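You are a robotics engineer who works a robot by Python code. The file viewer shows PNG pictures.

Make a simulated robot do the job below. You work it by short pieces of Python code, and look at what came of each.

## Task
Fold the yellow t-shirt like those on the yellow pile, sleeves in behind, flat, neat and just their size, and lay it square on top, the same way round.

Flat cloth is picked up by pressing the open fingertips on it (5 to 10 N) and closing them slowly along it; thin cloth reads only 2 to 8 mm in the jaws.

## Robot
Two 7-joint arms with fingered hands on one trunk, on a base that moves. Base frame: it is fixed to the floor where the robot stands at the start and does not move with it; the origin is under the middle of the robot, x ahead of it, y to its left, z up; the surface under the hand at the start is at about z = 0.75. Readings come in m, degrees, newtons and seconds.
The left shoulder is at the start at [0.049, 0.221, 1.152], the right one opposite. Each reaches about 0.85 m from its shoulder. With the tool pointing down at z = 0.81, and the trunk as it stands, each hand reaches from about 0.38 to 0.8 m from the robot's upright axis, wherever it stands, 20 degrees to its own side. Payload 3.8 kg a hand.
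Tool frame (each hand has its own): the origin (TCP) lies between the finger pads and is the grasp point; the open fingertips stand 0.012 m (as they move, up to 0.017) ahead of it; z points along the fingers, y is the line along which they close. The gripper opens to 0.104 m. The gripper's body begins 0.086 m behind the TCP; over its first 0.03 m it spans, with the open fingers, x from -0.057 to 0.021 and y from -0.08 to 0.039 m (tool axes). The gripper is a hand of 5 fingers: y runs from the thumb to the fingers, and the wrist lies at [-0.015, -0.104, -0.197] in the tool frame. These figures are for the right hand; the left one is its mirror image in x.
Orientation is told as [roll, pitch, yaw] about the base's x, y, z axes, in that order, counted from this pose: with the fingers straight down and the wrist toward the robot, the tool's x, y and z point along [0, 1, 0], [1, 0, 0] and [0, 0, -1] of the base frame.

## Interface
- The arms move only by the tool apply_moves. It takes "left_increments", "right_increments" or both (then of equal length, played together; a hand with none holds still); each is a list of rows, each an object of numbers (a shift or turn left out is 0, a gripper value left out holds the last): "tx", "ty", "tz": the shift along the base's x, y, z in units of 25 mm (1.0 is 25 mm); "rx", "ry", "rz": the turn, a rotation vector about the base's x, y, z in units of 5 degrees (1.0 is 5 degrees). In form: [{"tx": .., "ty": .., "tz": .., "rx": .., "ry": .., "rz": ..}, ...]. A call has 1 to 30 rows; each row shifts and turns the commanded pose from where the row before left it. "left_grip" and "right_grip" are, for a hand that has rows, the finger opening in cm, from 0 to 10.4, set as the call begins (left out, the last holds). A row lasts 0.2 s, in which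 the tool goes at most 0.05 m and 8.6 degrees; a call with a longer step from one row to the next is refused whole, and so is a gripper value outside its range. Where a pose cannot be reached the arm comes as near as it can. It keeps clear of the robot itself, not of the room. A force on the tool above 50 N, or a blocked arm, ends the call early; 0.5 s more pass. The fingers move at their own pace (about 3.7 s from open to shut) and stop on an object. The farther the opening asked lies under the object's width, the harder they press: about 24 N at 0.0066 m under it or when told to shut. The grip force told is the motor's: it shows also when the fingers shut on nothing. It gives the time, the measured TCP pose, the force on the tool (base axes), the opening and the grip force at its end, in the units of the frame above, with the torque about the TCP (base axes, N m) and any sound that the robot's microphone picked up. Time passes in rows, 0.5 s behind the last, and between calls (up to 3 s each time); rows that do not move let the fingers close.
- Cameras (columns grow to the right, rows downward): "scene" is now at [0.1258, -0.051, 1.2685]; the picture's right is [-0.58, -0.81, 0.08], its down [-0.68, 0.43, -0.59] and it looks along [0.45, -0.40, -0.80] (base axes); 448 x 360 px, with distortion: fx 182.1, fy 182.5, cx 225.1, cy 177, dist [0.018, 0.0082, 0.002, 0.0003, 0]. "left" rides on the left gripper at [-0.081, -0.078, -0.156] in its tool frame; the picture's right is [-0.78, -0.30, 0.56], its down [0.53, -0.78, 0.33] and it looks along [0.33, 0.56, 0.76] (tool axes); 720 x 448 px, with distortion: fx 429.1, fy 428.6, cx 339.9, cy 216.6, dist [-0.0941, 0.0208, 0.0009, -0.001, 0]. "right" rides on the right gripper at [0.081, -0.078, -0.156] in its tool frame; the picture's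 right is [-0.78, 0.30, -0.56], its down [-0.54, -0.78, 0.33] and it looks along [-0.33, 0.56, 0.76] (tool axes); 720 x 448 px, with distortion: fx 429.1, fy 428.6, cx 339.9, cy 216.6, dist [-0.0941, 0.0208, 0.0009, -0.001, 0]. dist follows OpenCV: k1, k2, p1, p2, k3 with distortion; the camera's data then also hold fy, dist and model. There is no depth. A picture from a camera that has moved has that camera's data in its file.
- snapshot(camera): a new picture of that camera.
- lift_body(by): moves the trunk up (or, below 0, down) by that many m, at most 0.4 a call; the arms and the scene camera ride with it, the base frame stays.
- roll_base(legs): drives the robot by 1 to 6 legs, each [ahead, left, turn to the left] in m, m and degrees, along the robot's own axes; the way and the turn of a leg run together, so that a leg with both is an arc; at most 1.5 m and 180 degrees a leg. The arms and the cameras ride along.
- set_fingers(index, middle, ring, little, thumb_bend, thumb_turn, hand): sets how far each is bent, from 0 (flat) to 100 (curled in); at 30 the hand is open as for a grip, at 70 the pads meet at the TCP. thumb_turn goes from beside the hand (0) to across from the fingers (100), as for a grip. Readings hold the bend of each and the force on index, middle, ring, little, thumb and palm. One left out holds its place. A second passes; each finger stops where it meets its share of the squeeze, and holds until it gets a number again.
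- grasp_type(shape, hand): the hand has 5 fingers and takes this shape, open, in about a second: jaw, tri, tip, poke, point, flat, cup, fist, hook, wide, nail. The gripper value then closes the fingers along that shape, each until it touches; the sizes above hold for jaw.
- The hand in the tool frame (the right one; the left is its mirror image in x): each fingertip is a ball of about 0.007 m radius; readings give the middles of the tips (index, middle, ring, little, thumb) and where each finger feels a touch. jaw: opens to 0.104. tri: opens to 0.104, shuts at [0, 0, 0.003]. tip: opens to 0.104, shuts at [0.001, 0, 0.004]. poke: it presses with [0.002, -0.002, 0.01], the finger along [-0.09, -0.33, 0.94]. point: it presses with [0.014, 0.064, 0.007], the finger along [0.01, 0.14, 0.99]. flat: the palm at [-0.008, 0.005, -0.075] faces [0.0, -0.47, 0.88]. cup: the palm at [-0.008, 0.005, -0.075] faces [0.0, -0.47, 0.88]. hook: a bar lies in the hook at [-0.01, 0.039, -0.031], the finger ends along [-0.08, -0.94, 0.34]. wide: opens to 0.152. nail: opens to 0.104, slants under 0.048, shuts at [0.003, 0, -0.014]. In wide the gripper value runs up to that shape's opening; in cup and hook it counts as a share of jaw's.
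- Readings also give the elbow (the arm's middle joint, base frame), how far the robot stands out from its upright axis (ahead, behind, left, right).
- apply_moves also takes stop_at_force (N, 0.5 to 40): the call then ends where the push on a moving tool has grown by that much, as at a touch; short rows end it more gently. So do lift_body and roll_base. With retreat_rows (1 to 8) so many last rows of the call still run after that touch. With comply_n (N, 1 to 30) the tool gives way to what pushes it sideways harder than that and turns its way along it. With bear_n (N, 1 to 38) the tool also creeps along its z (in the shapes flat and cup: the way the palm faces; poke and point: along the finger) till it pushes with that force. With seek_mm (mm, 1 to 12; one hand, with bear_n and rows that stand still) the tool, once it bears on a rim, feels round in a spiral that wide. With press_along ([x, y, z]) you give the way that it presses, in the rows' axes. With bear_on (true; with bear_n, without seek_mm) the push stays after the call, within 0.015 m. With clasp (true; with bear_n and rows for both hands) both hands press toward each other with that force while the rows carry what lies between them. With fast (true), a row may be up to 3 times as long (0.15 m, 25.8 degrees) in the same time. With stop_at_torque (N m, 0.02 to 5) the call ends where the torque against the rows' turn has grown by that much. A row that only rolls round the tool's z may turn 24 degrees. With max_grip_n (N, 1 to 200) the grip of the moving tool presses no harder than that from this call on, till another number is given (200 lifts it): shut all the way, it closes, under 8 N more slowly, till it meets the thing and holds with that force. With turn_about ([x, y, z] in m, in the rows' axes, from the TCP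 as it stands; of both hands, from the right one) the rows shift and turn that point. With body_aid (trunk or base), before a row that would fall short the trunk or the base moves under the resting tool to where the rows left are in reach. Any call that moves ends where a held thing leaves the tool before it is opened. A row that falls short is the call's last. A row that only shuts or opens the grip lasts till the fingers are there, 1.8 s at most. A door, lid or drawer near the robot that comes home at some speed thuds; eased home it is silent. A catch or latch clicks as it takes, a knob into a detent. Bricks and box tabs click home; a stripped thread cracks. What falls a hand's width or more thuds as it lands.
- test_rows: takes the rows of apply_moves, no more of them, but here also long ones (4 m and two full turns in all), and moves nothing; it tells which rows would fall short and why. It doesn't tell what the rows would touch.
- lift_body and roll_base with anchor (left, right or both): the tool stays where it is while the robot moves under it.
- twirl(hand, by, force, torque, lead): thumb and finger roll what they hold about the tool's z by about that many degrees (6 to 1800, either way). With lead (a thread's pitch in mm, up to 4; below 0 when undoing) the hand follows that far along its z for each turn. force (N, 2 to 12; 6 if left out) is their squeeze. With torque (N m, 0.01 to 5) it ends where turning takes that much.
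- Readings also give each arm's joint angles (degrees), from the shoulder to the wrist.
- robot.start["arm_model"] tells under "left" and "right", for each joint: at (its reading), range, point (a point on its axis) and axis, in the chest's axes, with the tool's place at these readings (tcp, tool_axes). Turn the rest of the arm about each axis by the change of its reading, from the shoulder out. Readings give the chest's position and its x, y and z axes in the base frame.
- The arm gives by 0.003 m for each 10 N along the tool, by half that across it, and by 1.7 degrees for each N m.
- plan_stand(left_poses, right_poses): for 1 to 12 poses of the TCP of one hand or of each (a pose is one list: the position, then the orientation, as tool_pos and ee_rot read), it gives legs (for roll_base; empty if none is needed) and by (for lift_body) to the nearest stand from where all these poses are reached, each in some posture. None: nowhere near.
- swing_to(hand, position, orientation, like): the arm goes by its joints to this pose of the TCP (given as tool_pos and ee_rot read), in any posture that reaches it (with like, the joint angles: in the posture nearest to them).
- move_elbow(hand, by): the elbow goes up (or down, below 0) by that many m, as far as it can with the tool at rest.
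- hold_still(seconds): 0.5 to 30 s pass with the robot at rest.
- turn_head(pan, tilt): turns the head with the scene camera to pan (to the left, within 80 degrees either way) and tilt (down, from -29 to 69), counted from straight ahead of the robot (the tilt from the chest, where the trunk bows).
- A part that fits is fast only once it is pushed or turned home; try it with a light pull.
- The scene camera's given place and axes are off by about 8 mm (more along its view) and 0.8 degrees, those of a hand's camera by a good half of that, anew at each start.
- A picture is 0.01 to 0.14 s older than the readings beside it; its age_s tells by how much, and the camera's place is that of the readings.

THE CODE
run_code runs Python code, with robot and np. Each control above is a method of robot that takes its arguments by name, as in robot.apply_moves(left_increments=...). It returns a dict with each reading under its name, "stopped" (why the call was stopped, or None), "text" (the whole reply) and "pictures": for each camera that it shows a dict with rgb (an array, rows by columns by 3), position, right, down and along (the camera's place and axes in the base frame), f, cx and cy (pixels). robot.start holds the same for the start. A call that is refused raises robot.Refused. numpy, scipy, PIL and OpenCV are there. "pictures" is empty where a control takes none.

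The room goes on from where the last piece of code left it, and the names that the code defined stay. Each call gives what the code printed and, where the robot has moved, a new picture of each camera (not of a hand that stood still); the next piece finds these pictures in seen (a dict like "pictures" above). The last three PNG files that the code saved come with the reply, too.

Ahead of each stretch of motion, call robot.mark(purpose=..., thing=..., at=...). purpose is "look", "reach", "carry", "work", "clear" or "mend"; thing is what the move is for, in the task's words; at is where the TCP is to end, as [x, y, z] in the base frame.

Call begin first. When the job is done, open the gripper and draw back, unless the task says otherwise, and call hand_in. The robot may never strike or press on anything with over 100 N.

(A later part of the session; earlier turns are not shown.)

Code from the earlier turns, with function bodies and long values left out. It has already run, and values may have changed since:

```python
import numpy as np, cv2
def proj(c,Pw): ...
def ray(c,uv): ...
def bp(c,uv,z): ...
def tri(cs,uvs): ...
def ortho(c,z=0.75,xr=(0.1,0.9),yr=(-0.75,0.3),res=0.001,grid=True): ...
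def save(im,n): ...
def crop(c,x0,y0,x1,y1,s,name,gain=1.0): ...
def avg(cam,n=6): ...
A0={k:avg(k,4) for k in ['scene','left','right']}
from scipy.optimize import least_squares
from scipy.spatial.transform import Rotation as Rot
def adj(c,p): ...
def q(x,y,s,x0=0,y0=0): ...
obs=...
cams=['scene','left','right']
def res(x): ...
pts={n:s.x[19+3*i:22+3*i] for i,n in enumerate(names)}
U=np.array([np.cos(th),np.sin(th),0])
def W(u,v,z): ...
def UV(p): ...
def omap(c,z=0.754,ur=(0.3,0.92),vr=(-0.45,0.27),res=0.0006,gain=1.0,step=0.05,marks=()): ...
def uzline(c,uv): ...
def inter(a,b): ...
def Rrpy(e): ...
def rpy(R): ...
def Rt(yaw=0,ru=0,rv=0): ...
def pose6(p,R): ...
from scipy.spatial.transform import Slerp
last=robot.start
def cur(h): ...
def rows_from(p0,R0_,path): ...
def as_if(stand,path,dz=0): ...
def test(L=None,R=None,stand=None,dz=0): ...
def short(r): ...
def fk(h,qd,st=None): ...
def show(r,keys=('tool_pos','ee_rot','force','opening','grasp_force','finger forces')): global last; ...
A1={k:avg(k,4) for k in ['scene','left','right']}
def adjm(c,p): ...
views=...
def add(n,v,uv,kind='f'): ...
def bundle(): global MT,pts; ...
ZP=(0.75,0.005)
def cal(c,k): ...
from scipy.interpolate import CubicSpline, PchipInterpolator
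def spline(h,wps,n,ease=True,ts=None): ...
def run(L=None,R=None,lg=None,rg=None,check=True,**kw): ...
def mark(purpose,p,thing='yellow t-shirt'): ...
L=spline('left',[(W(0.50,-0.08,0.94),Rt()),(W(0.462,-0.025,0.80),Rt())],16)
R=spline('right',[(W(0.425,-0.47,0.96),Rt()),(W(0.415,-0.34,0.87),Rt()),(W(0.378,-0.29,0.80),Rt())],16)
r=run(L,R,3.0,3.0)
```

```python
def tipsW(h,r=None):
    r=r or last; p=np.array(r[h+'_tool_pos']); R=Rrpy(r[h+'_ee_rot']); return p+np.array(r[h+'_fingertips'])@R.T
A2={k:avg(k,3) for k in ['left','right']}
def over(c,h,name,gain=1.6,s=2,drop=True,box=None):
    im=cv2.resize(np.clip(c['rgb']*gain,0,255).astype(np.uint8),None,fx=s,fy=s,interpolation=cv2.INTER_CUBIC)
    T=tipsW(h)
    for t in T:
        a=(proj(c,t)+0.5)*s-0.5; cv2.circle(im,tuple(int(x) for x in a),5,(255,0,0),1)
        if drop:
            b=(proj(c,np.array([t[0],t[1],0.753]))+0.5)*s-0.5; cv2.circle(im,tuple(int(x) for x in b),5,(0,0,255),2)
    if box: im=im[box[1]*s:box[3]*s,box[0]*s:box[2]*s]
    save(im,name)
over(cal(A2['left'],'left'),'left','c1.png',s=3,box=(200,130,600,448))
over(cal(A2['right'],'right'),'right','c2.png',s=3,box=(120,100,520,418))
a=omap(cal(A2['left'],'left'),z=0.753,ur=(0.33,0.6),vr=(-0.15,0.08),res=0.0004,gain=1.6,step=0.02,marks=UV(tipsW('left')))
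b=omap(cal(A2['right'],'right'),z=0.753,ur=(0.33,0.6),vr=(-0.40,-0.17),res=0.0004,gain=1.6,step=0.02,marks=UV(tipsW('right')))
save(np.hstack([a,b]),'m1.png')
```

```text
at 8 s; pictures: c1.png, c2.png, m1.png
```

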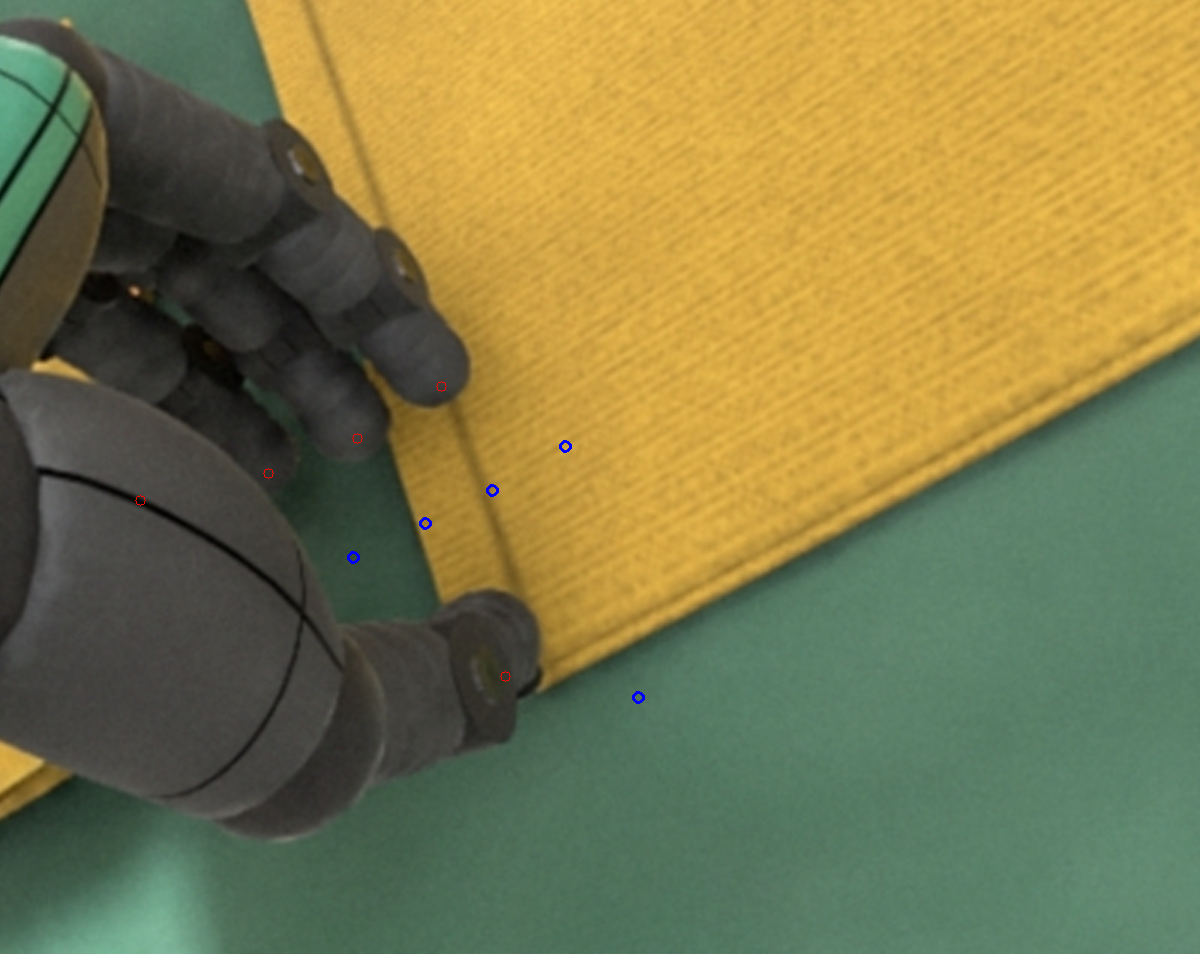

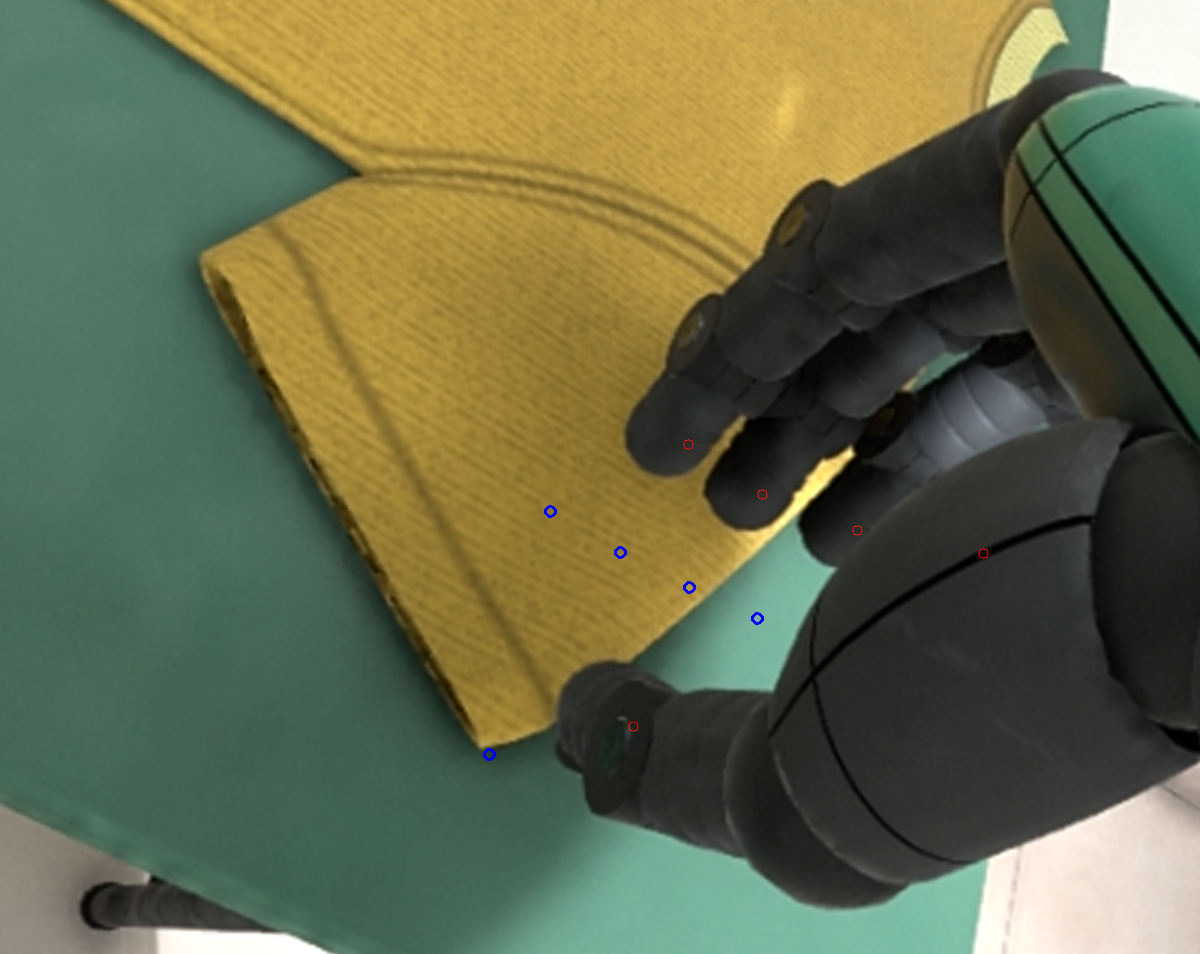

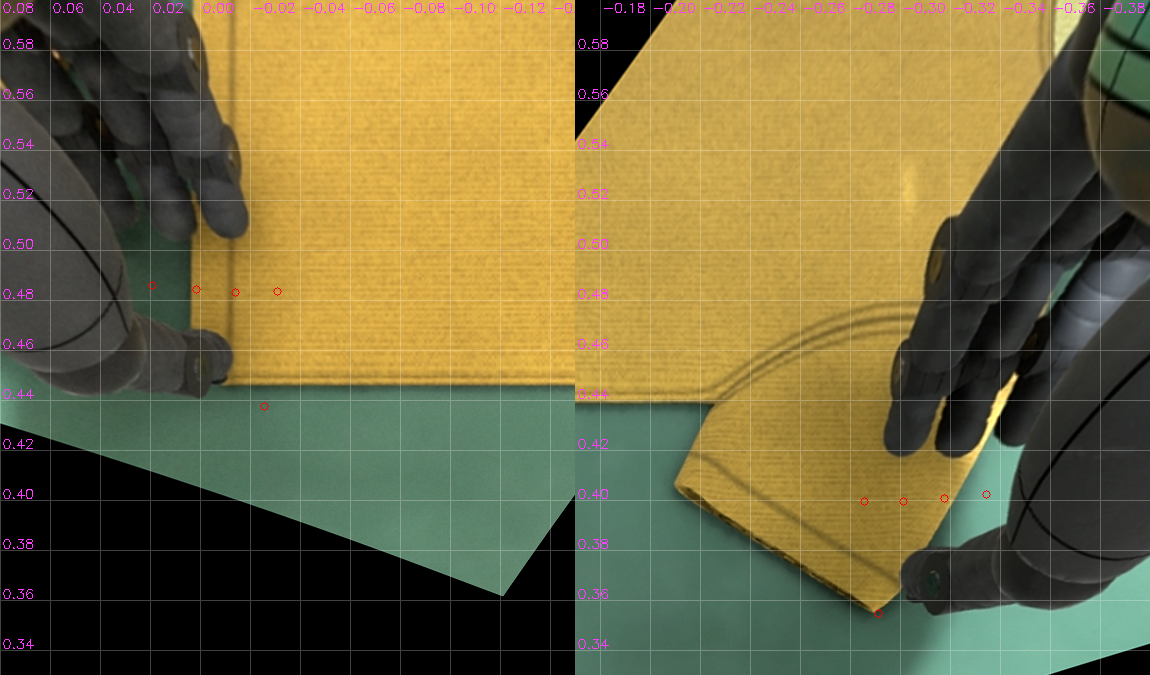

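```python
mark('reach',W(0.380,-0.290,0.765))
L=spline('left',[(W(0.462,-0.022,0.771),Rt())],4); R=spline('right',[(W(0.380,-0.292,0.771),Rt())],4)
r=run(L,R,2.5,None)
Z=[dict(tx=0)]
r=robot.apply_moves(left_increments=Z*6,right_increments=Z*6,bear_n=6); show(r); print(r['text'][:600])
print(UV(tipsW('left')).round(4),UV(tipsW('right')).round(4))
```

```text
t 9.1 stopped None
left uvz [ 0.4622 -0.022   0.7715] rot [0.3, 0.1, -14.9] F [0.1, -0.1, 0.2] open 0.0247 gf 0.0 ff [0.0, 0.0, 0.1, 0.2, 0.0, 0.0]
right uvz [ 0.3802 -0.2922  0.7705] rot [0.0, 0.4, -15.0] F [0.0, 0.0, 0.0] open 0.0293 gf 0.0 ff [0.0, 0.1, 0.0, 0.1, 0.0, 0.0]
t 10.8 stopped None
left uvz [ 0.4624 -0.0223  0.7614] rot [0.1, -0.4, -14.9] F [0.9, 0.5, 5.8] open 0.027 gf 1.3 ff [0.0, 0.0, 0.0, 0.0, 2.2, 0.0]
right uvz [ 0.3805 -0.292   0.7584] rot [0.0, 0.0, -14.9] F [-0.1, -0.3, 5.1] open 0.0296 gf 0.1 ff [0.0, 0.0, 0.0, 0.0, 0.0, 0.1]
time: 10.8
left_tool_pos: [0.4411, -0.1404, 0.7614]
left_ee_rot: [0.1, -0.4, -14.9]
left_force: [0.9, 0.5, 5.8]
left_mean force: [0.49, 0.22, 2.52]
left_torque: [-0.02, 0.01, -0.01]
left_opening: 0.027
left_grasp_force: 1.3
left_shape: jaw
left_bend: [61.0, 61.0, 60.0, 60.0, 60.0, 100.0]
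left_finger forces: [0.0, 0.0, 0.0, 0.0, 2.2, 0.0]
left_fingertips: [[-0.0068, 0.0185, 0.0036], [0.0106, 0.0202, 0.0027], [0.027, 0.0204, 0.0003], [0.0432, 0.0223, -0.0122], [0.0003, -0.0206, 0.0035]]
left_touch: [-, -, -, -, [-0.0032, -0.0236, 0.0117]]
left_joint angles: [57.3, 53.4, -80.5, 117.9, 21.5, -67.5
[[ 0.4809 -0.0291  0.7579]
 [ 0.4826 -0.0117  0.7589]
 [ 0.4828  0.0047  0.7613]
 [ 0.4846  0.0209  0.7738]
 [ 0.4418 -0.022   0.7578]] [[ 0.4023 -0.2864  0.7547]
 [ 0.4025 -0.3023  0.7541]
 [ 0.4037 -0.3187  0.7588]
 [ 0.4056 -0.3354  0.7708]
 [ 0.3577 -0.2924  0.7557]]
at 11 s; pictures: scene, right, left
```

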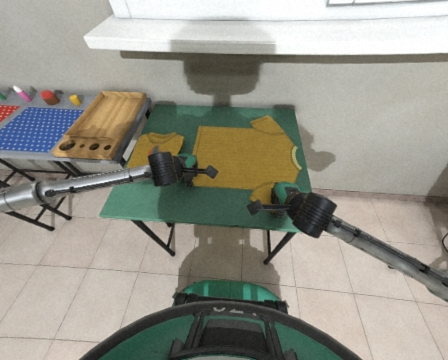

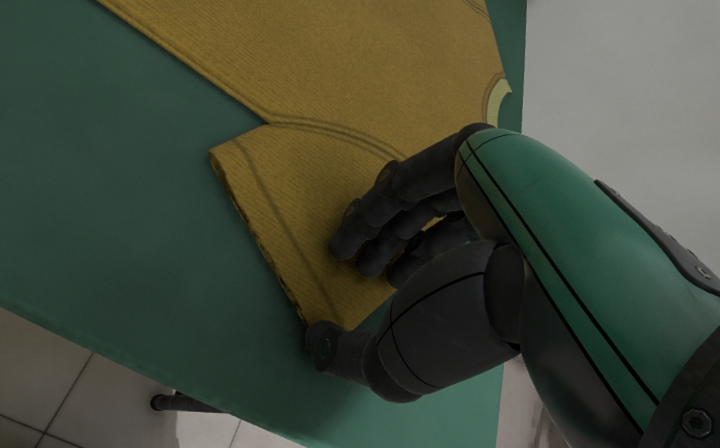

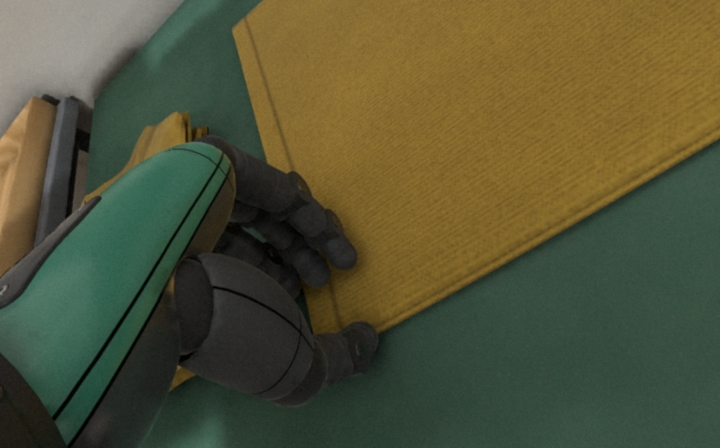

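```python
def drow(d): d=np.asarray(d)/0.025; return dict(tx=float(d[0]),ty=float(d[1]),tz=float(d[2]))
mark('work',W(0.392,-0.292,0.759))
r=robot.apply_moves(left_increments=[drow(U*0.0022)]*4+Z*4,right_increments=[drow(U*0.0024)]*5+Z*3,left_grip=0,right_grip=0,bear_n=7); show(r)
print(r['left_fingertips'],r['right_fingertips'])
B={k:avg(k,2) for k in ['left','right']}
crop(B['left'],220,170,520,420,3,'c1.png',1.8); crop(B['right'],160,120,460,400,3,'c2.png',2.0)
```

```text
t 12.9 stopped None
left uvz [ 0.4722 -0.0218  0.7608] rot [0.1, -0.5, -14.9] F [0.5, 1.0, 7.6] open 0.0049 gf 23.8 ff [0.1, 0.0, 0.0, 0.1, 0.0, 0.0]
right uvz [ 0.3927 -0.2908  0.7591] rot [0.1, 0.0, -14.9] F [1.3, 0.7, 7.5] open 0.0 gf 24.3 ff [0.0, 0.1, 0.0, 0.0, 0.1, 0.1]
[[-0.0077, 0.0091, 0.0032], [0.0107, 0.0073, 0.003], [0.0268, 0.0049, -0.0001], [0.0432, 0.0082, -0.0123], [-0.0009, 0.0037, -0.0037]] [[0.0069, 0.0017, 0.0031], [-0.0121, 0.0029, 0.0047], [-0.0283, 0.0003, 0.0015], [-0.0428, 0.002, -0.0117], [-0.001, -0.0013, 0.0037]]
at 14 s; pictures: scene, right, left, c1.png, c2.png
```

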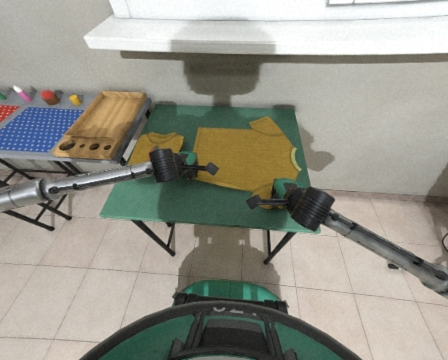

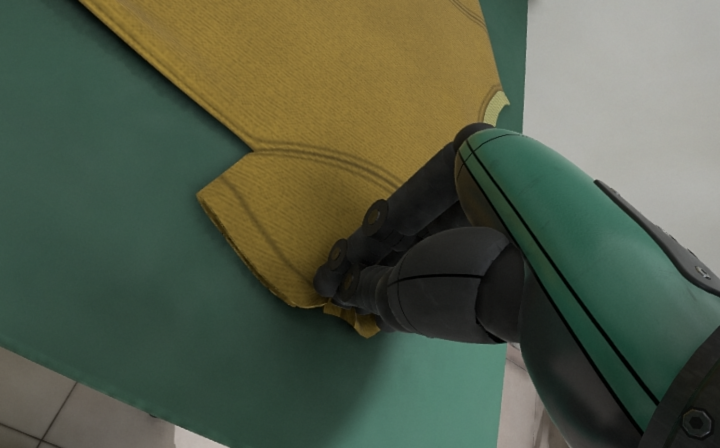

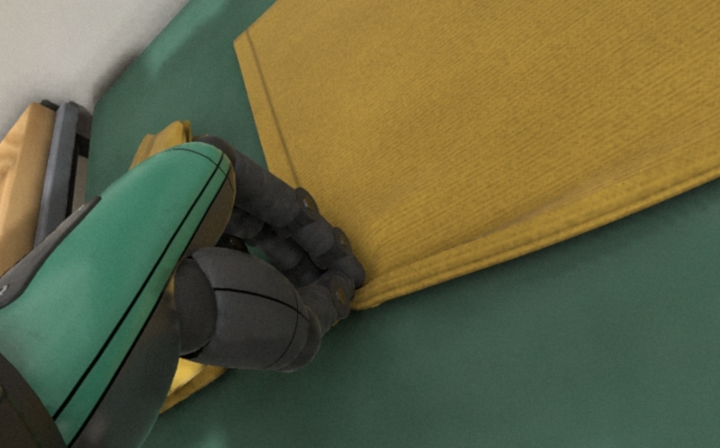

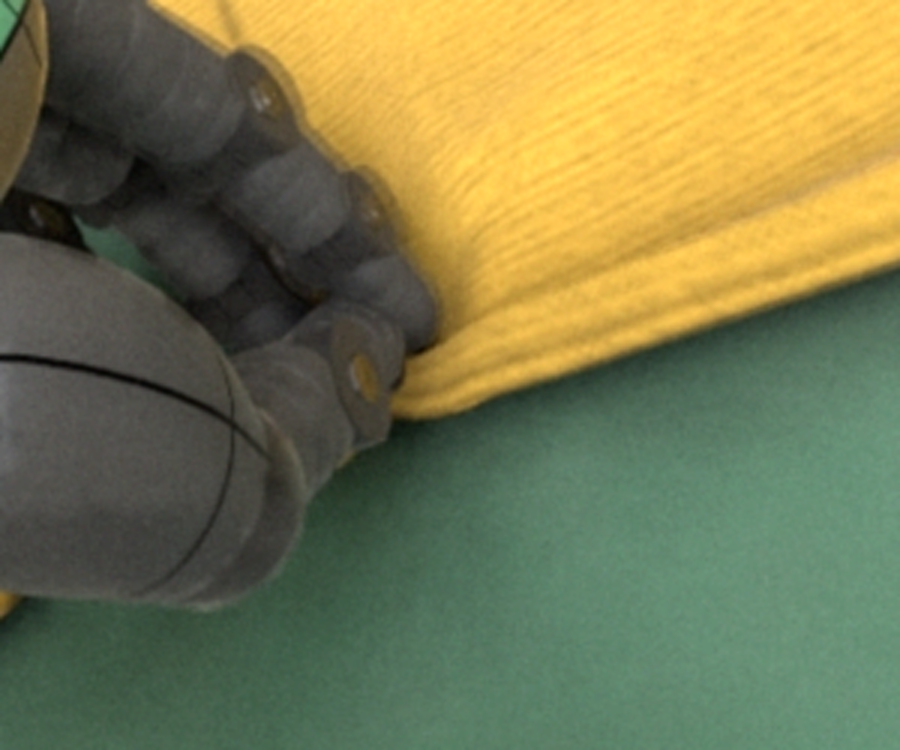

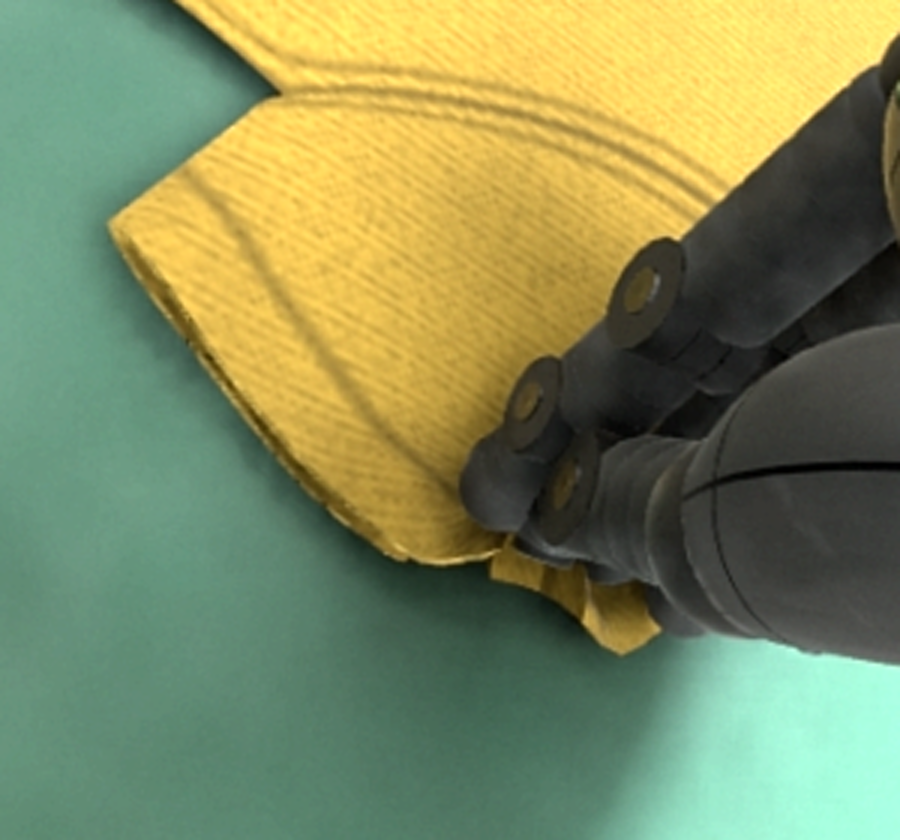

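```python
OUT=np.array([UV(pts[n])[:2] for n in ['hemN','apN','slNb','slNt','coN','coF','slFt','slFb','apF','hemF']])
Sc=cal(avg('scene',4),'scene')
save(omap(Sc,z=0.753,gain=1.3,marks=OUT),'m1.png')
save(omap(cal(seen['right'],'right'),z=0.753,gain=1.6,marks=OUT),'m2.png')
save(omap(cal(seen['left'],'left'),z=0.753,gain=1.6,marks=OUT),'m3.png')
```

```text
at 14 s; pictures: m1.png, m2.png, m3.png
```

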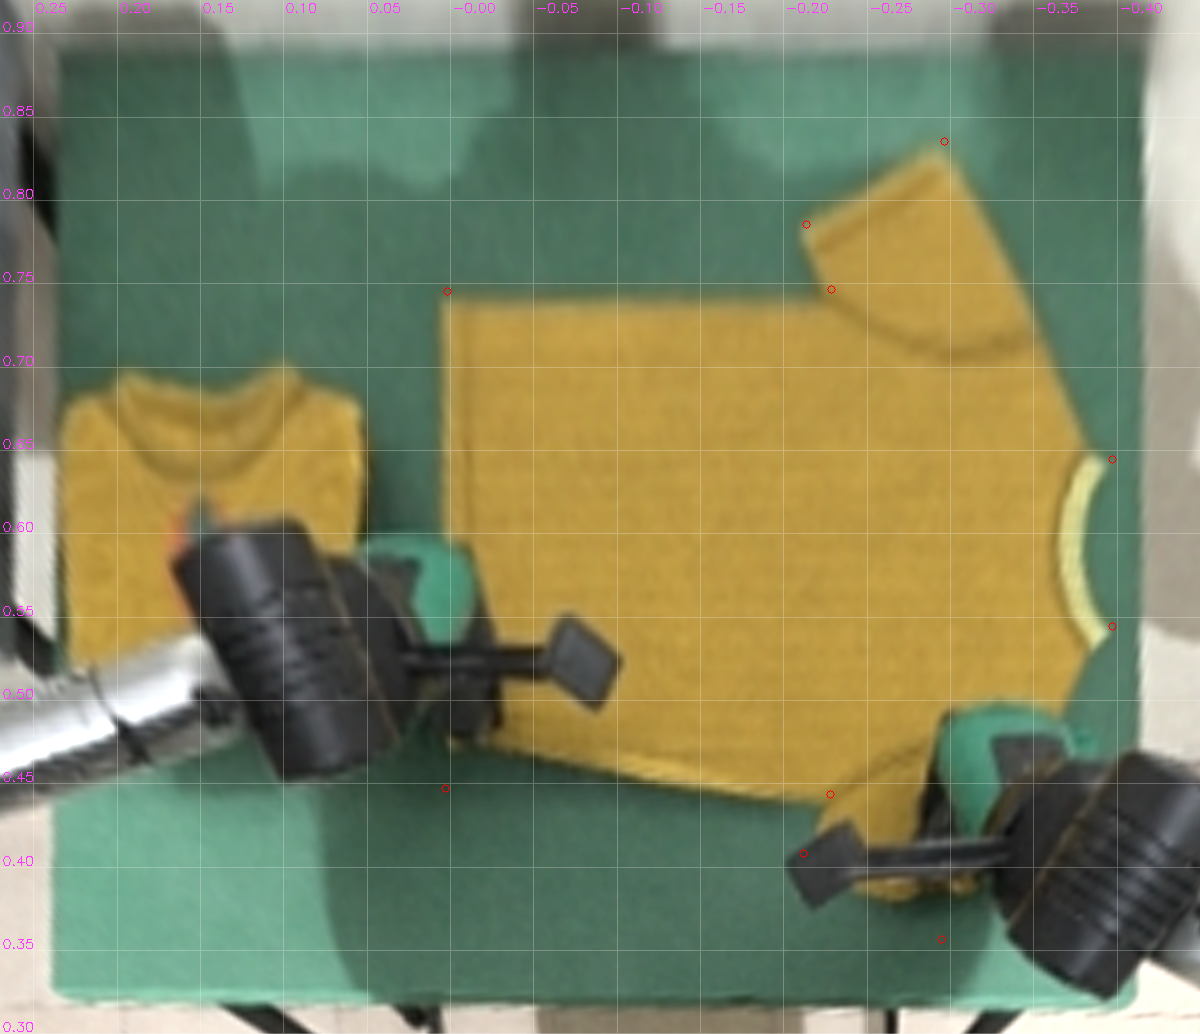

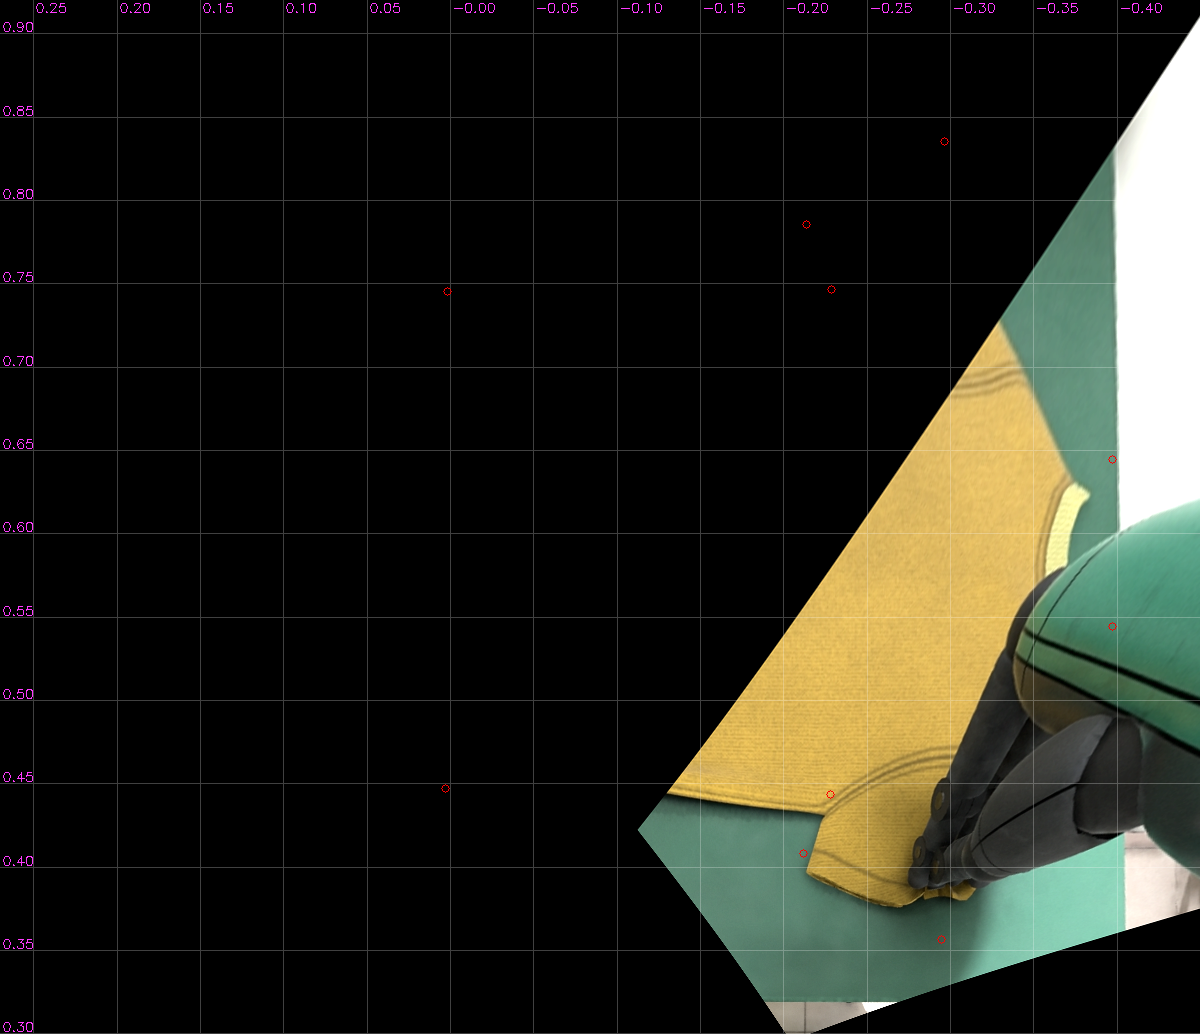

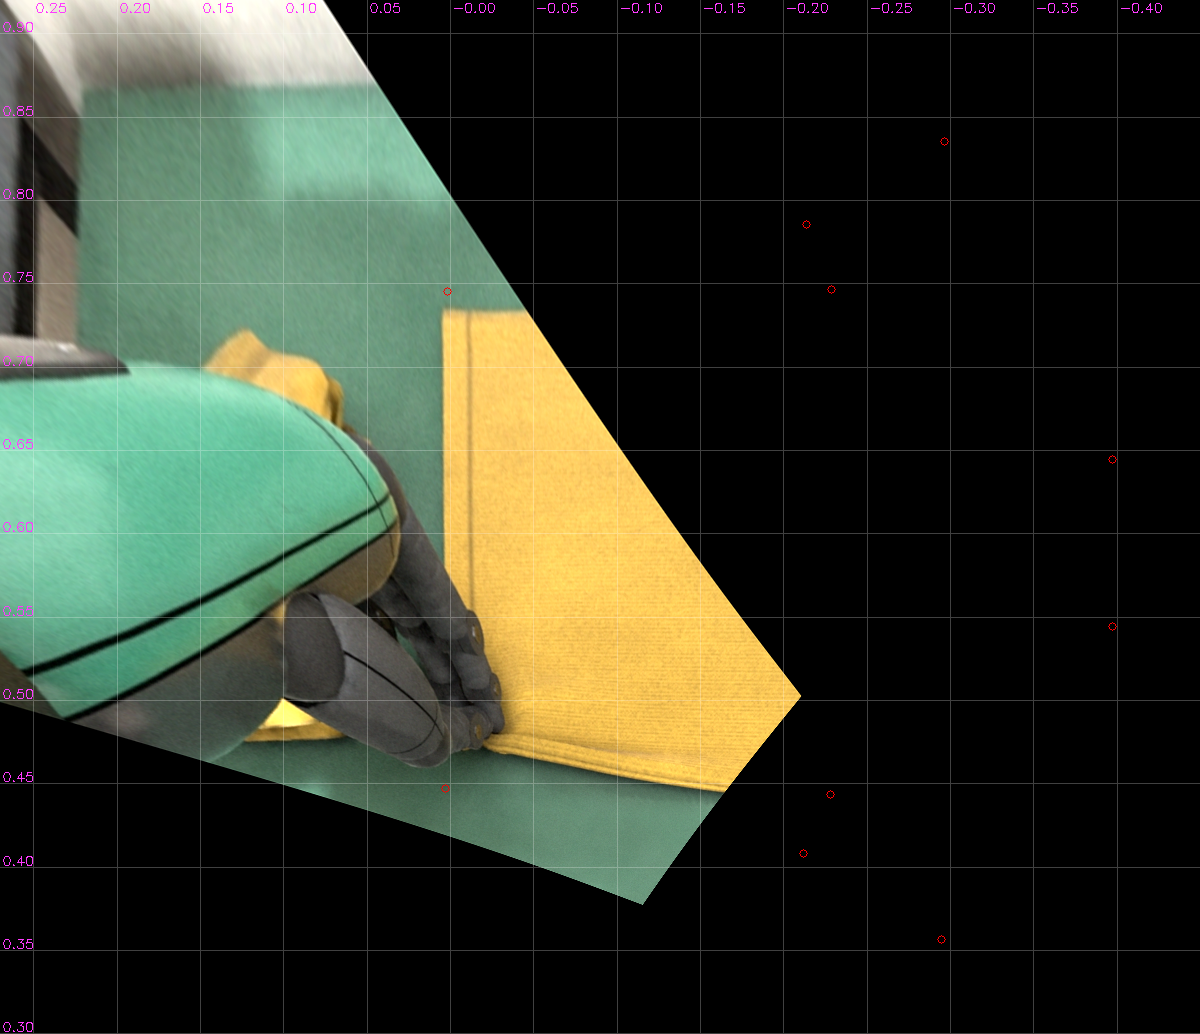

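```python
def arc(uf,r0,r1,hh,v0,v1,z0,z1,a0,a1,n,sgn,tilt,yaw=0):
    out=[]
    for a in np.linspace(a0,a1,n+1)[1:]:
        f=a/180; rr=r0+(r1-r0)*f
        out.append((W(uf-sgn*rr*np.cos(np.radians(a)),v0+(v1-v0)*f,z0+(z1-z0)*f+hh*np.sin(np.radians(a))),Rt(yaw=yaw,rv=sgn*tilt*f)))
    return out
aL=lambda a0,a1,n: arc(0.506,0.034,0.034,0.030,-0.022,-0.022,0.762,0.778,a0,a1,n,1,25)
aR=lambda a0,a1,n: arc(0.506,0.113,0.113,0.095,-0.291,-0.291,0.760,0.779,a0,a1,n,1,25)
mark('work',aR(0,180,1)[-1][0])
r=run(aL(0,90,10),aR(0,90,10))
Sc=cal(avg('scene',3),'scene'); crop(Sc,120,90,340,240,5,'c1.png',1.3)
```

```text
t 16.0 stopped None
left uvz [ 0.5049 -0.0225  0.7961] rot [0.2, 12.9, -15.1] F [-0.2, 0.1, 0.4] open 0.0027 gf 24.3 ff [0.0, 0.0, 0.0, 0.0, 0.1, 0.1]
right uvz [ 0.5057 -0.2921  0.8597] rot [-0.3, 12.9, -15.0] F [-0.2, 0.3, -0.1] open 0.0 gf 23.6 ff [0.1, 0.0, 0.1, 0.1, 0.1, 0.1]
at 18 s; pictures: scene, right, left, c1.png
```

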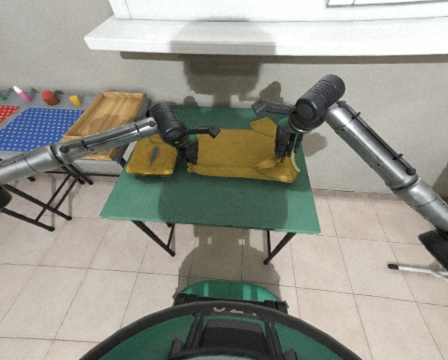

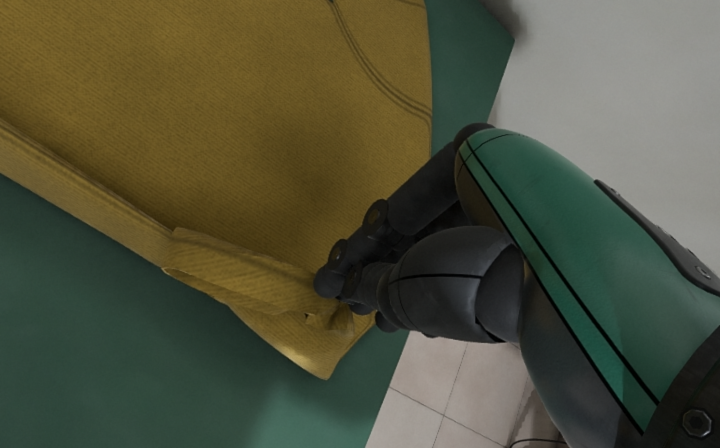

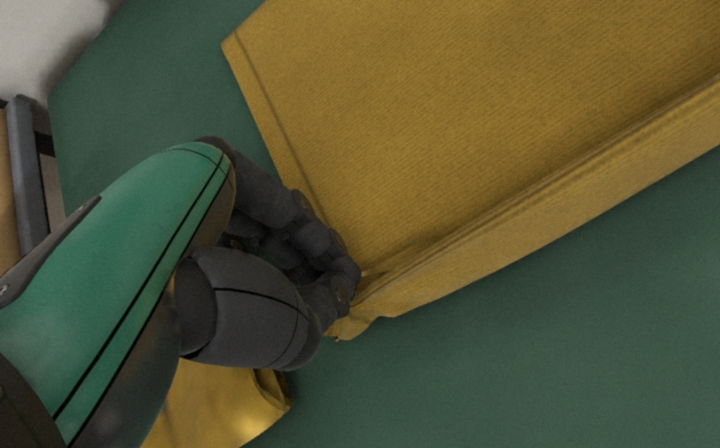

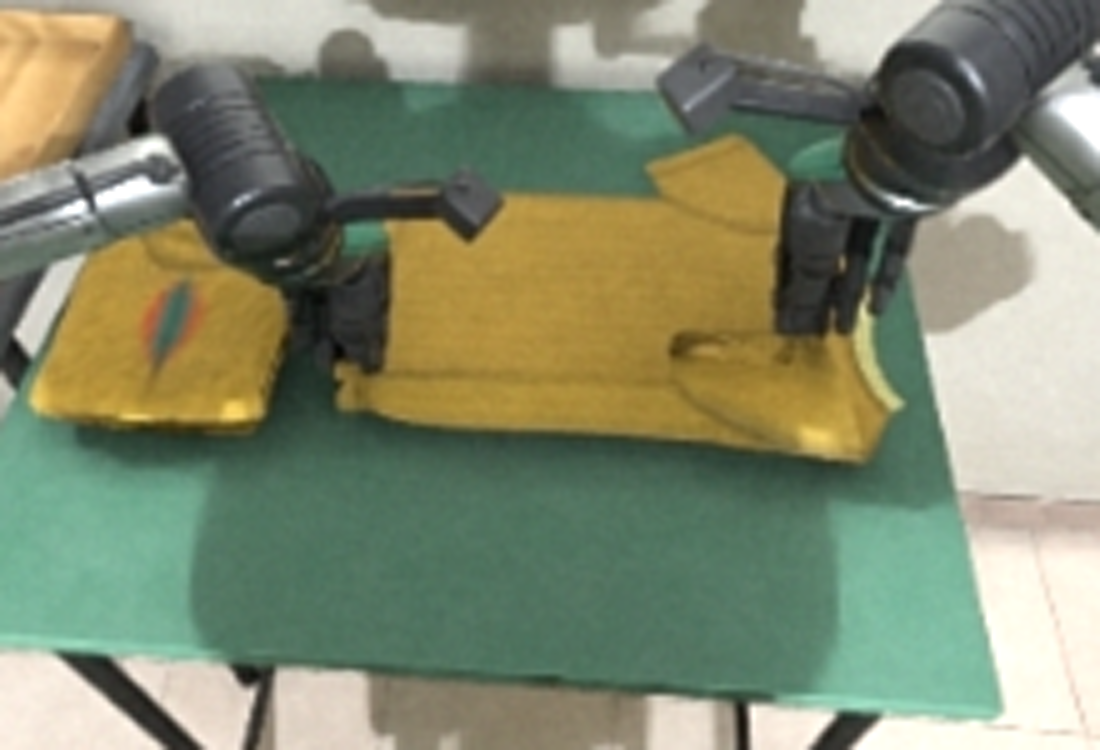

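```python
r=run(aL(90,176,10),aR(90,176,10))
def look(z=0.756,ur=(0.40,0.86),vr=(-0.43,0.08),marks=(),gs=(1.3,1.7,1.7),res=0.0005,step=0.02,which=('scene','right','left')):
    global B
    B={k:cal(avg(k,4 if k=='scene' else 2),k) for k in which}
    for k,g in zip(which,gs): save(omap(B[k],z=z if k=='scene' else z-0.004,ur=ur,vr=vr,gain=g,marks=marks,res=res,step=step),f'm_{k}.png')
look(marks=OUT)
```

```text
t 21.3 stopped None
left uvz [ 0.5399 -0.0217  0.78  ] rot [-0.3, 24.3, -14.9] F [-0.9, 0.4, 0.5] open 0.0027 gf 24.1 ff [0.1, 0.0, 0.1, 0.0, 0.0, 0.0]
right uvz [ 0.6186 -0.291   0.7859] rot [0.5, 24.1, -14.4] F [-0.4, 0.8, -0.2] open 0.0 gf 24.1 ff [0.0, 0.0, 0.0, 0.0, 0.0, 0.0]
at 22 s; pictures: scene, right, left, m_scene.png, m_right.png, m_left.png
```

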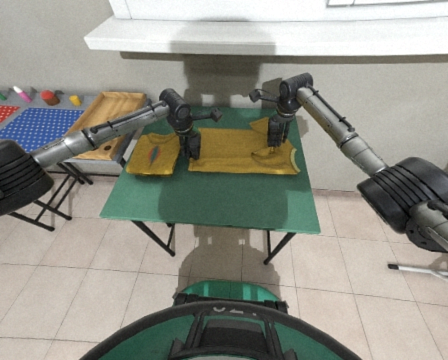

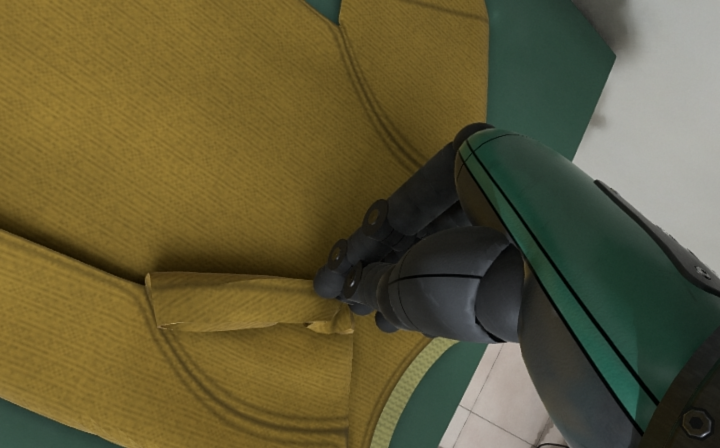

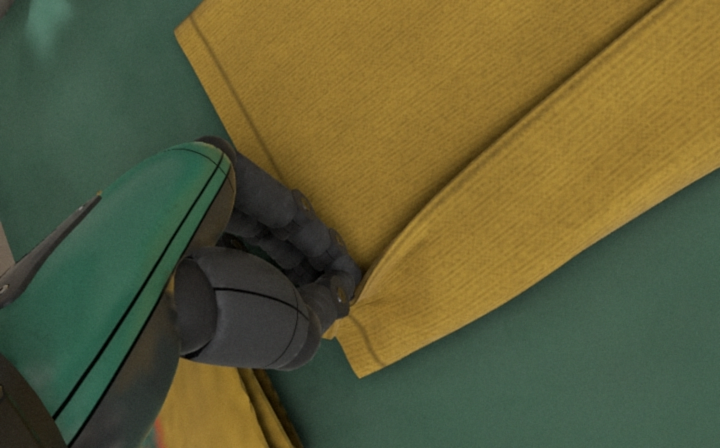

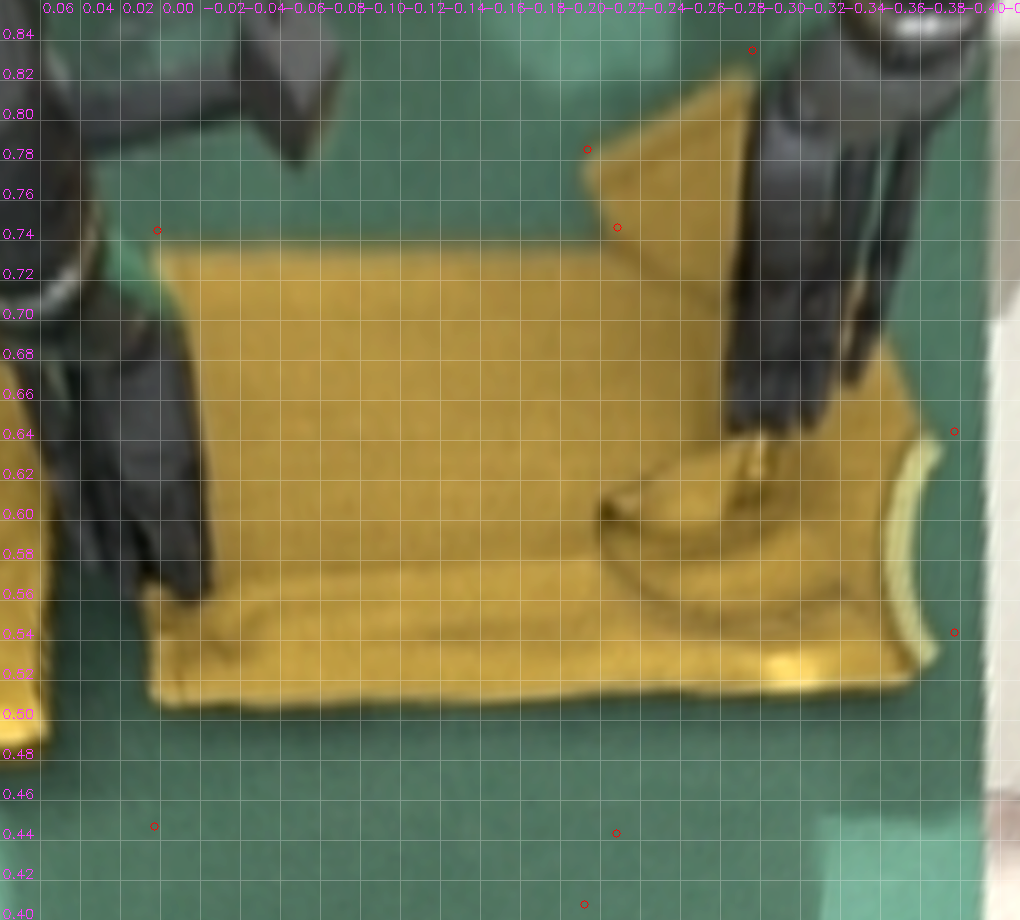

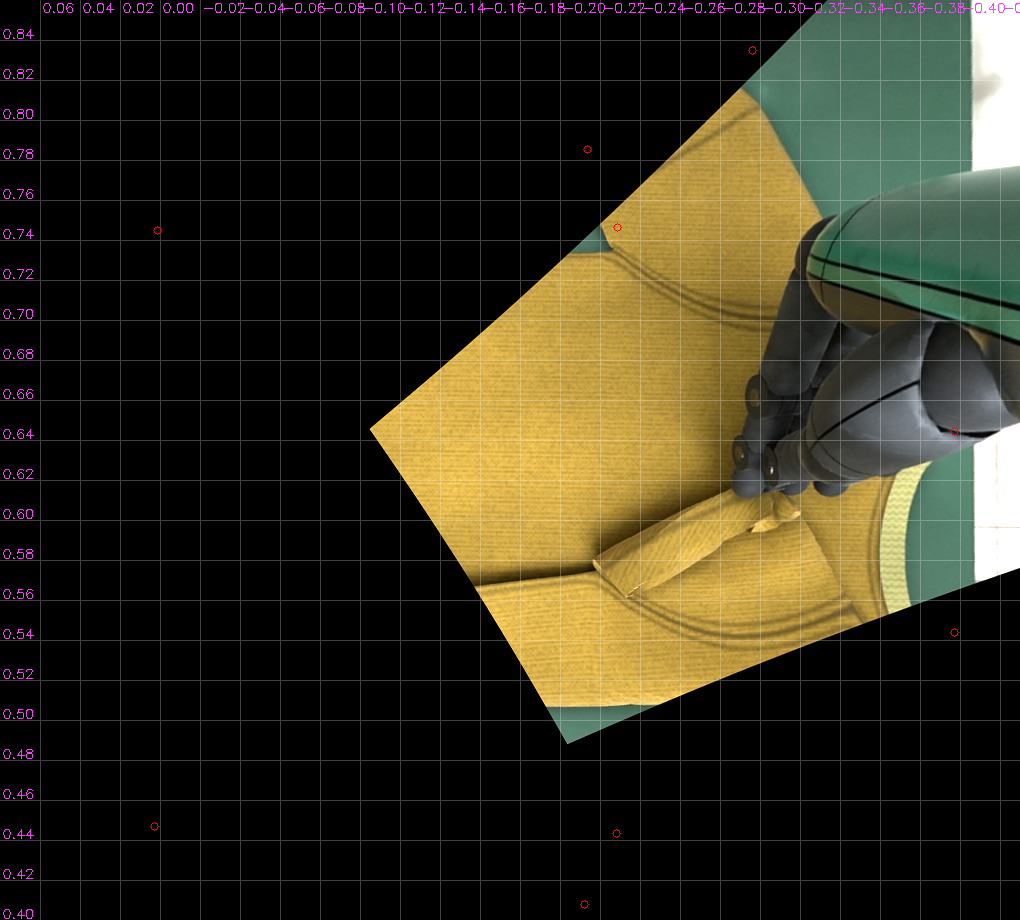

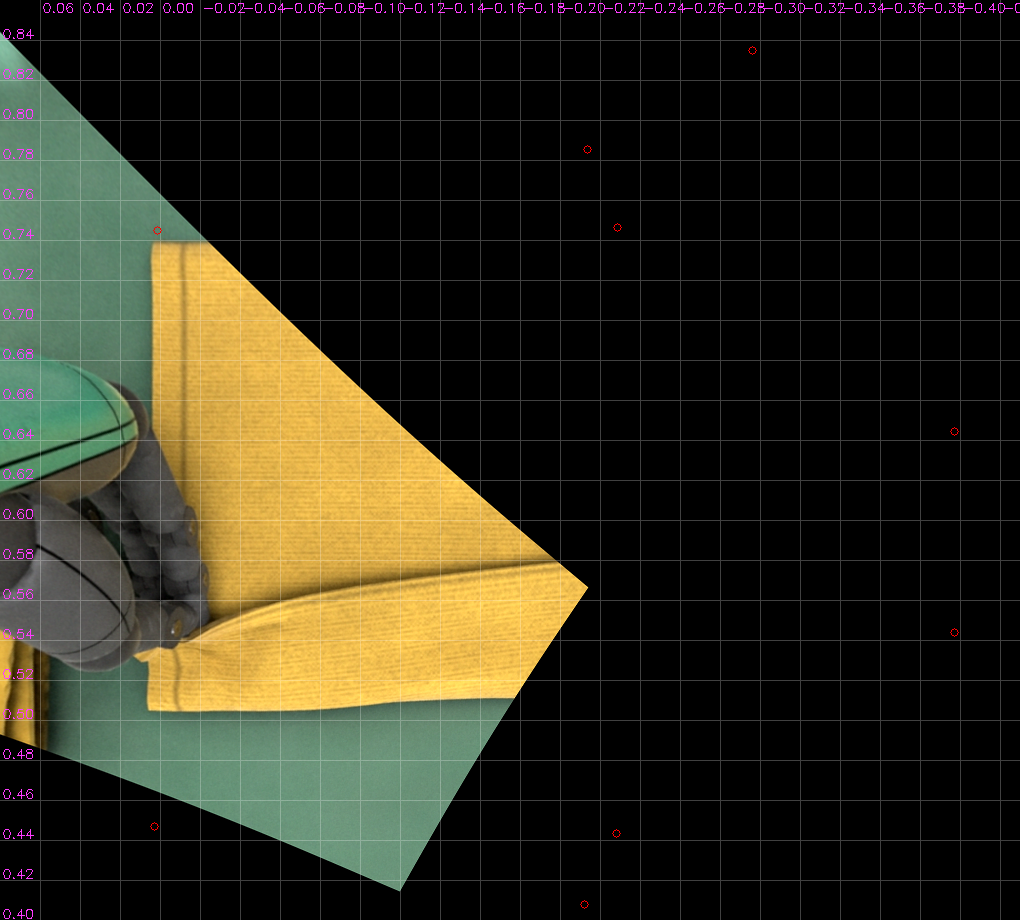

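```python
R=spline('right',[(W(0.565,-0.291,0.838),Rt(rv=20)),(W(0.512,-0.291,0.843),Rt(rv=16)),(W(0.562,-0.291,0.818),Rt(rv=24)),(W(0.596,-0.291,0.777),Rt(rv=30))],16)
L=spline('left',[(W(0.530,-0.022,0.786),Rt(rv=24)),(W(0.536,-0.022,0.776),Rt(rv=32))],16)
mark('work',R[-1][0])
r=run(L,R)
look(marks=OUT)
```

```text
t 25.6 stopped None
left uvz [ 0.5362 -0.0218  0.7756] rot [0.1, 31.8, -14.7] F [-1.0, 0.7, 0.8] open 0.0027 gf 24.1 ff [0.0, 0.0, 0.1, 0.1, 0.0, 0.0]
right uvz [ 0.5959 -0.2914  0.7759] rot [-0.2, 30.1, -15.2] F [-0.3, 0.2, -0.5] open 0.0 gf 3.6 ff [0.0, 0.0, 0.1, 0.0, 0.0, 0.1]
at 26 s; pictures: scene, right, left, m_scene.png, m_right.png, m_left.png
```

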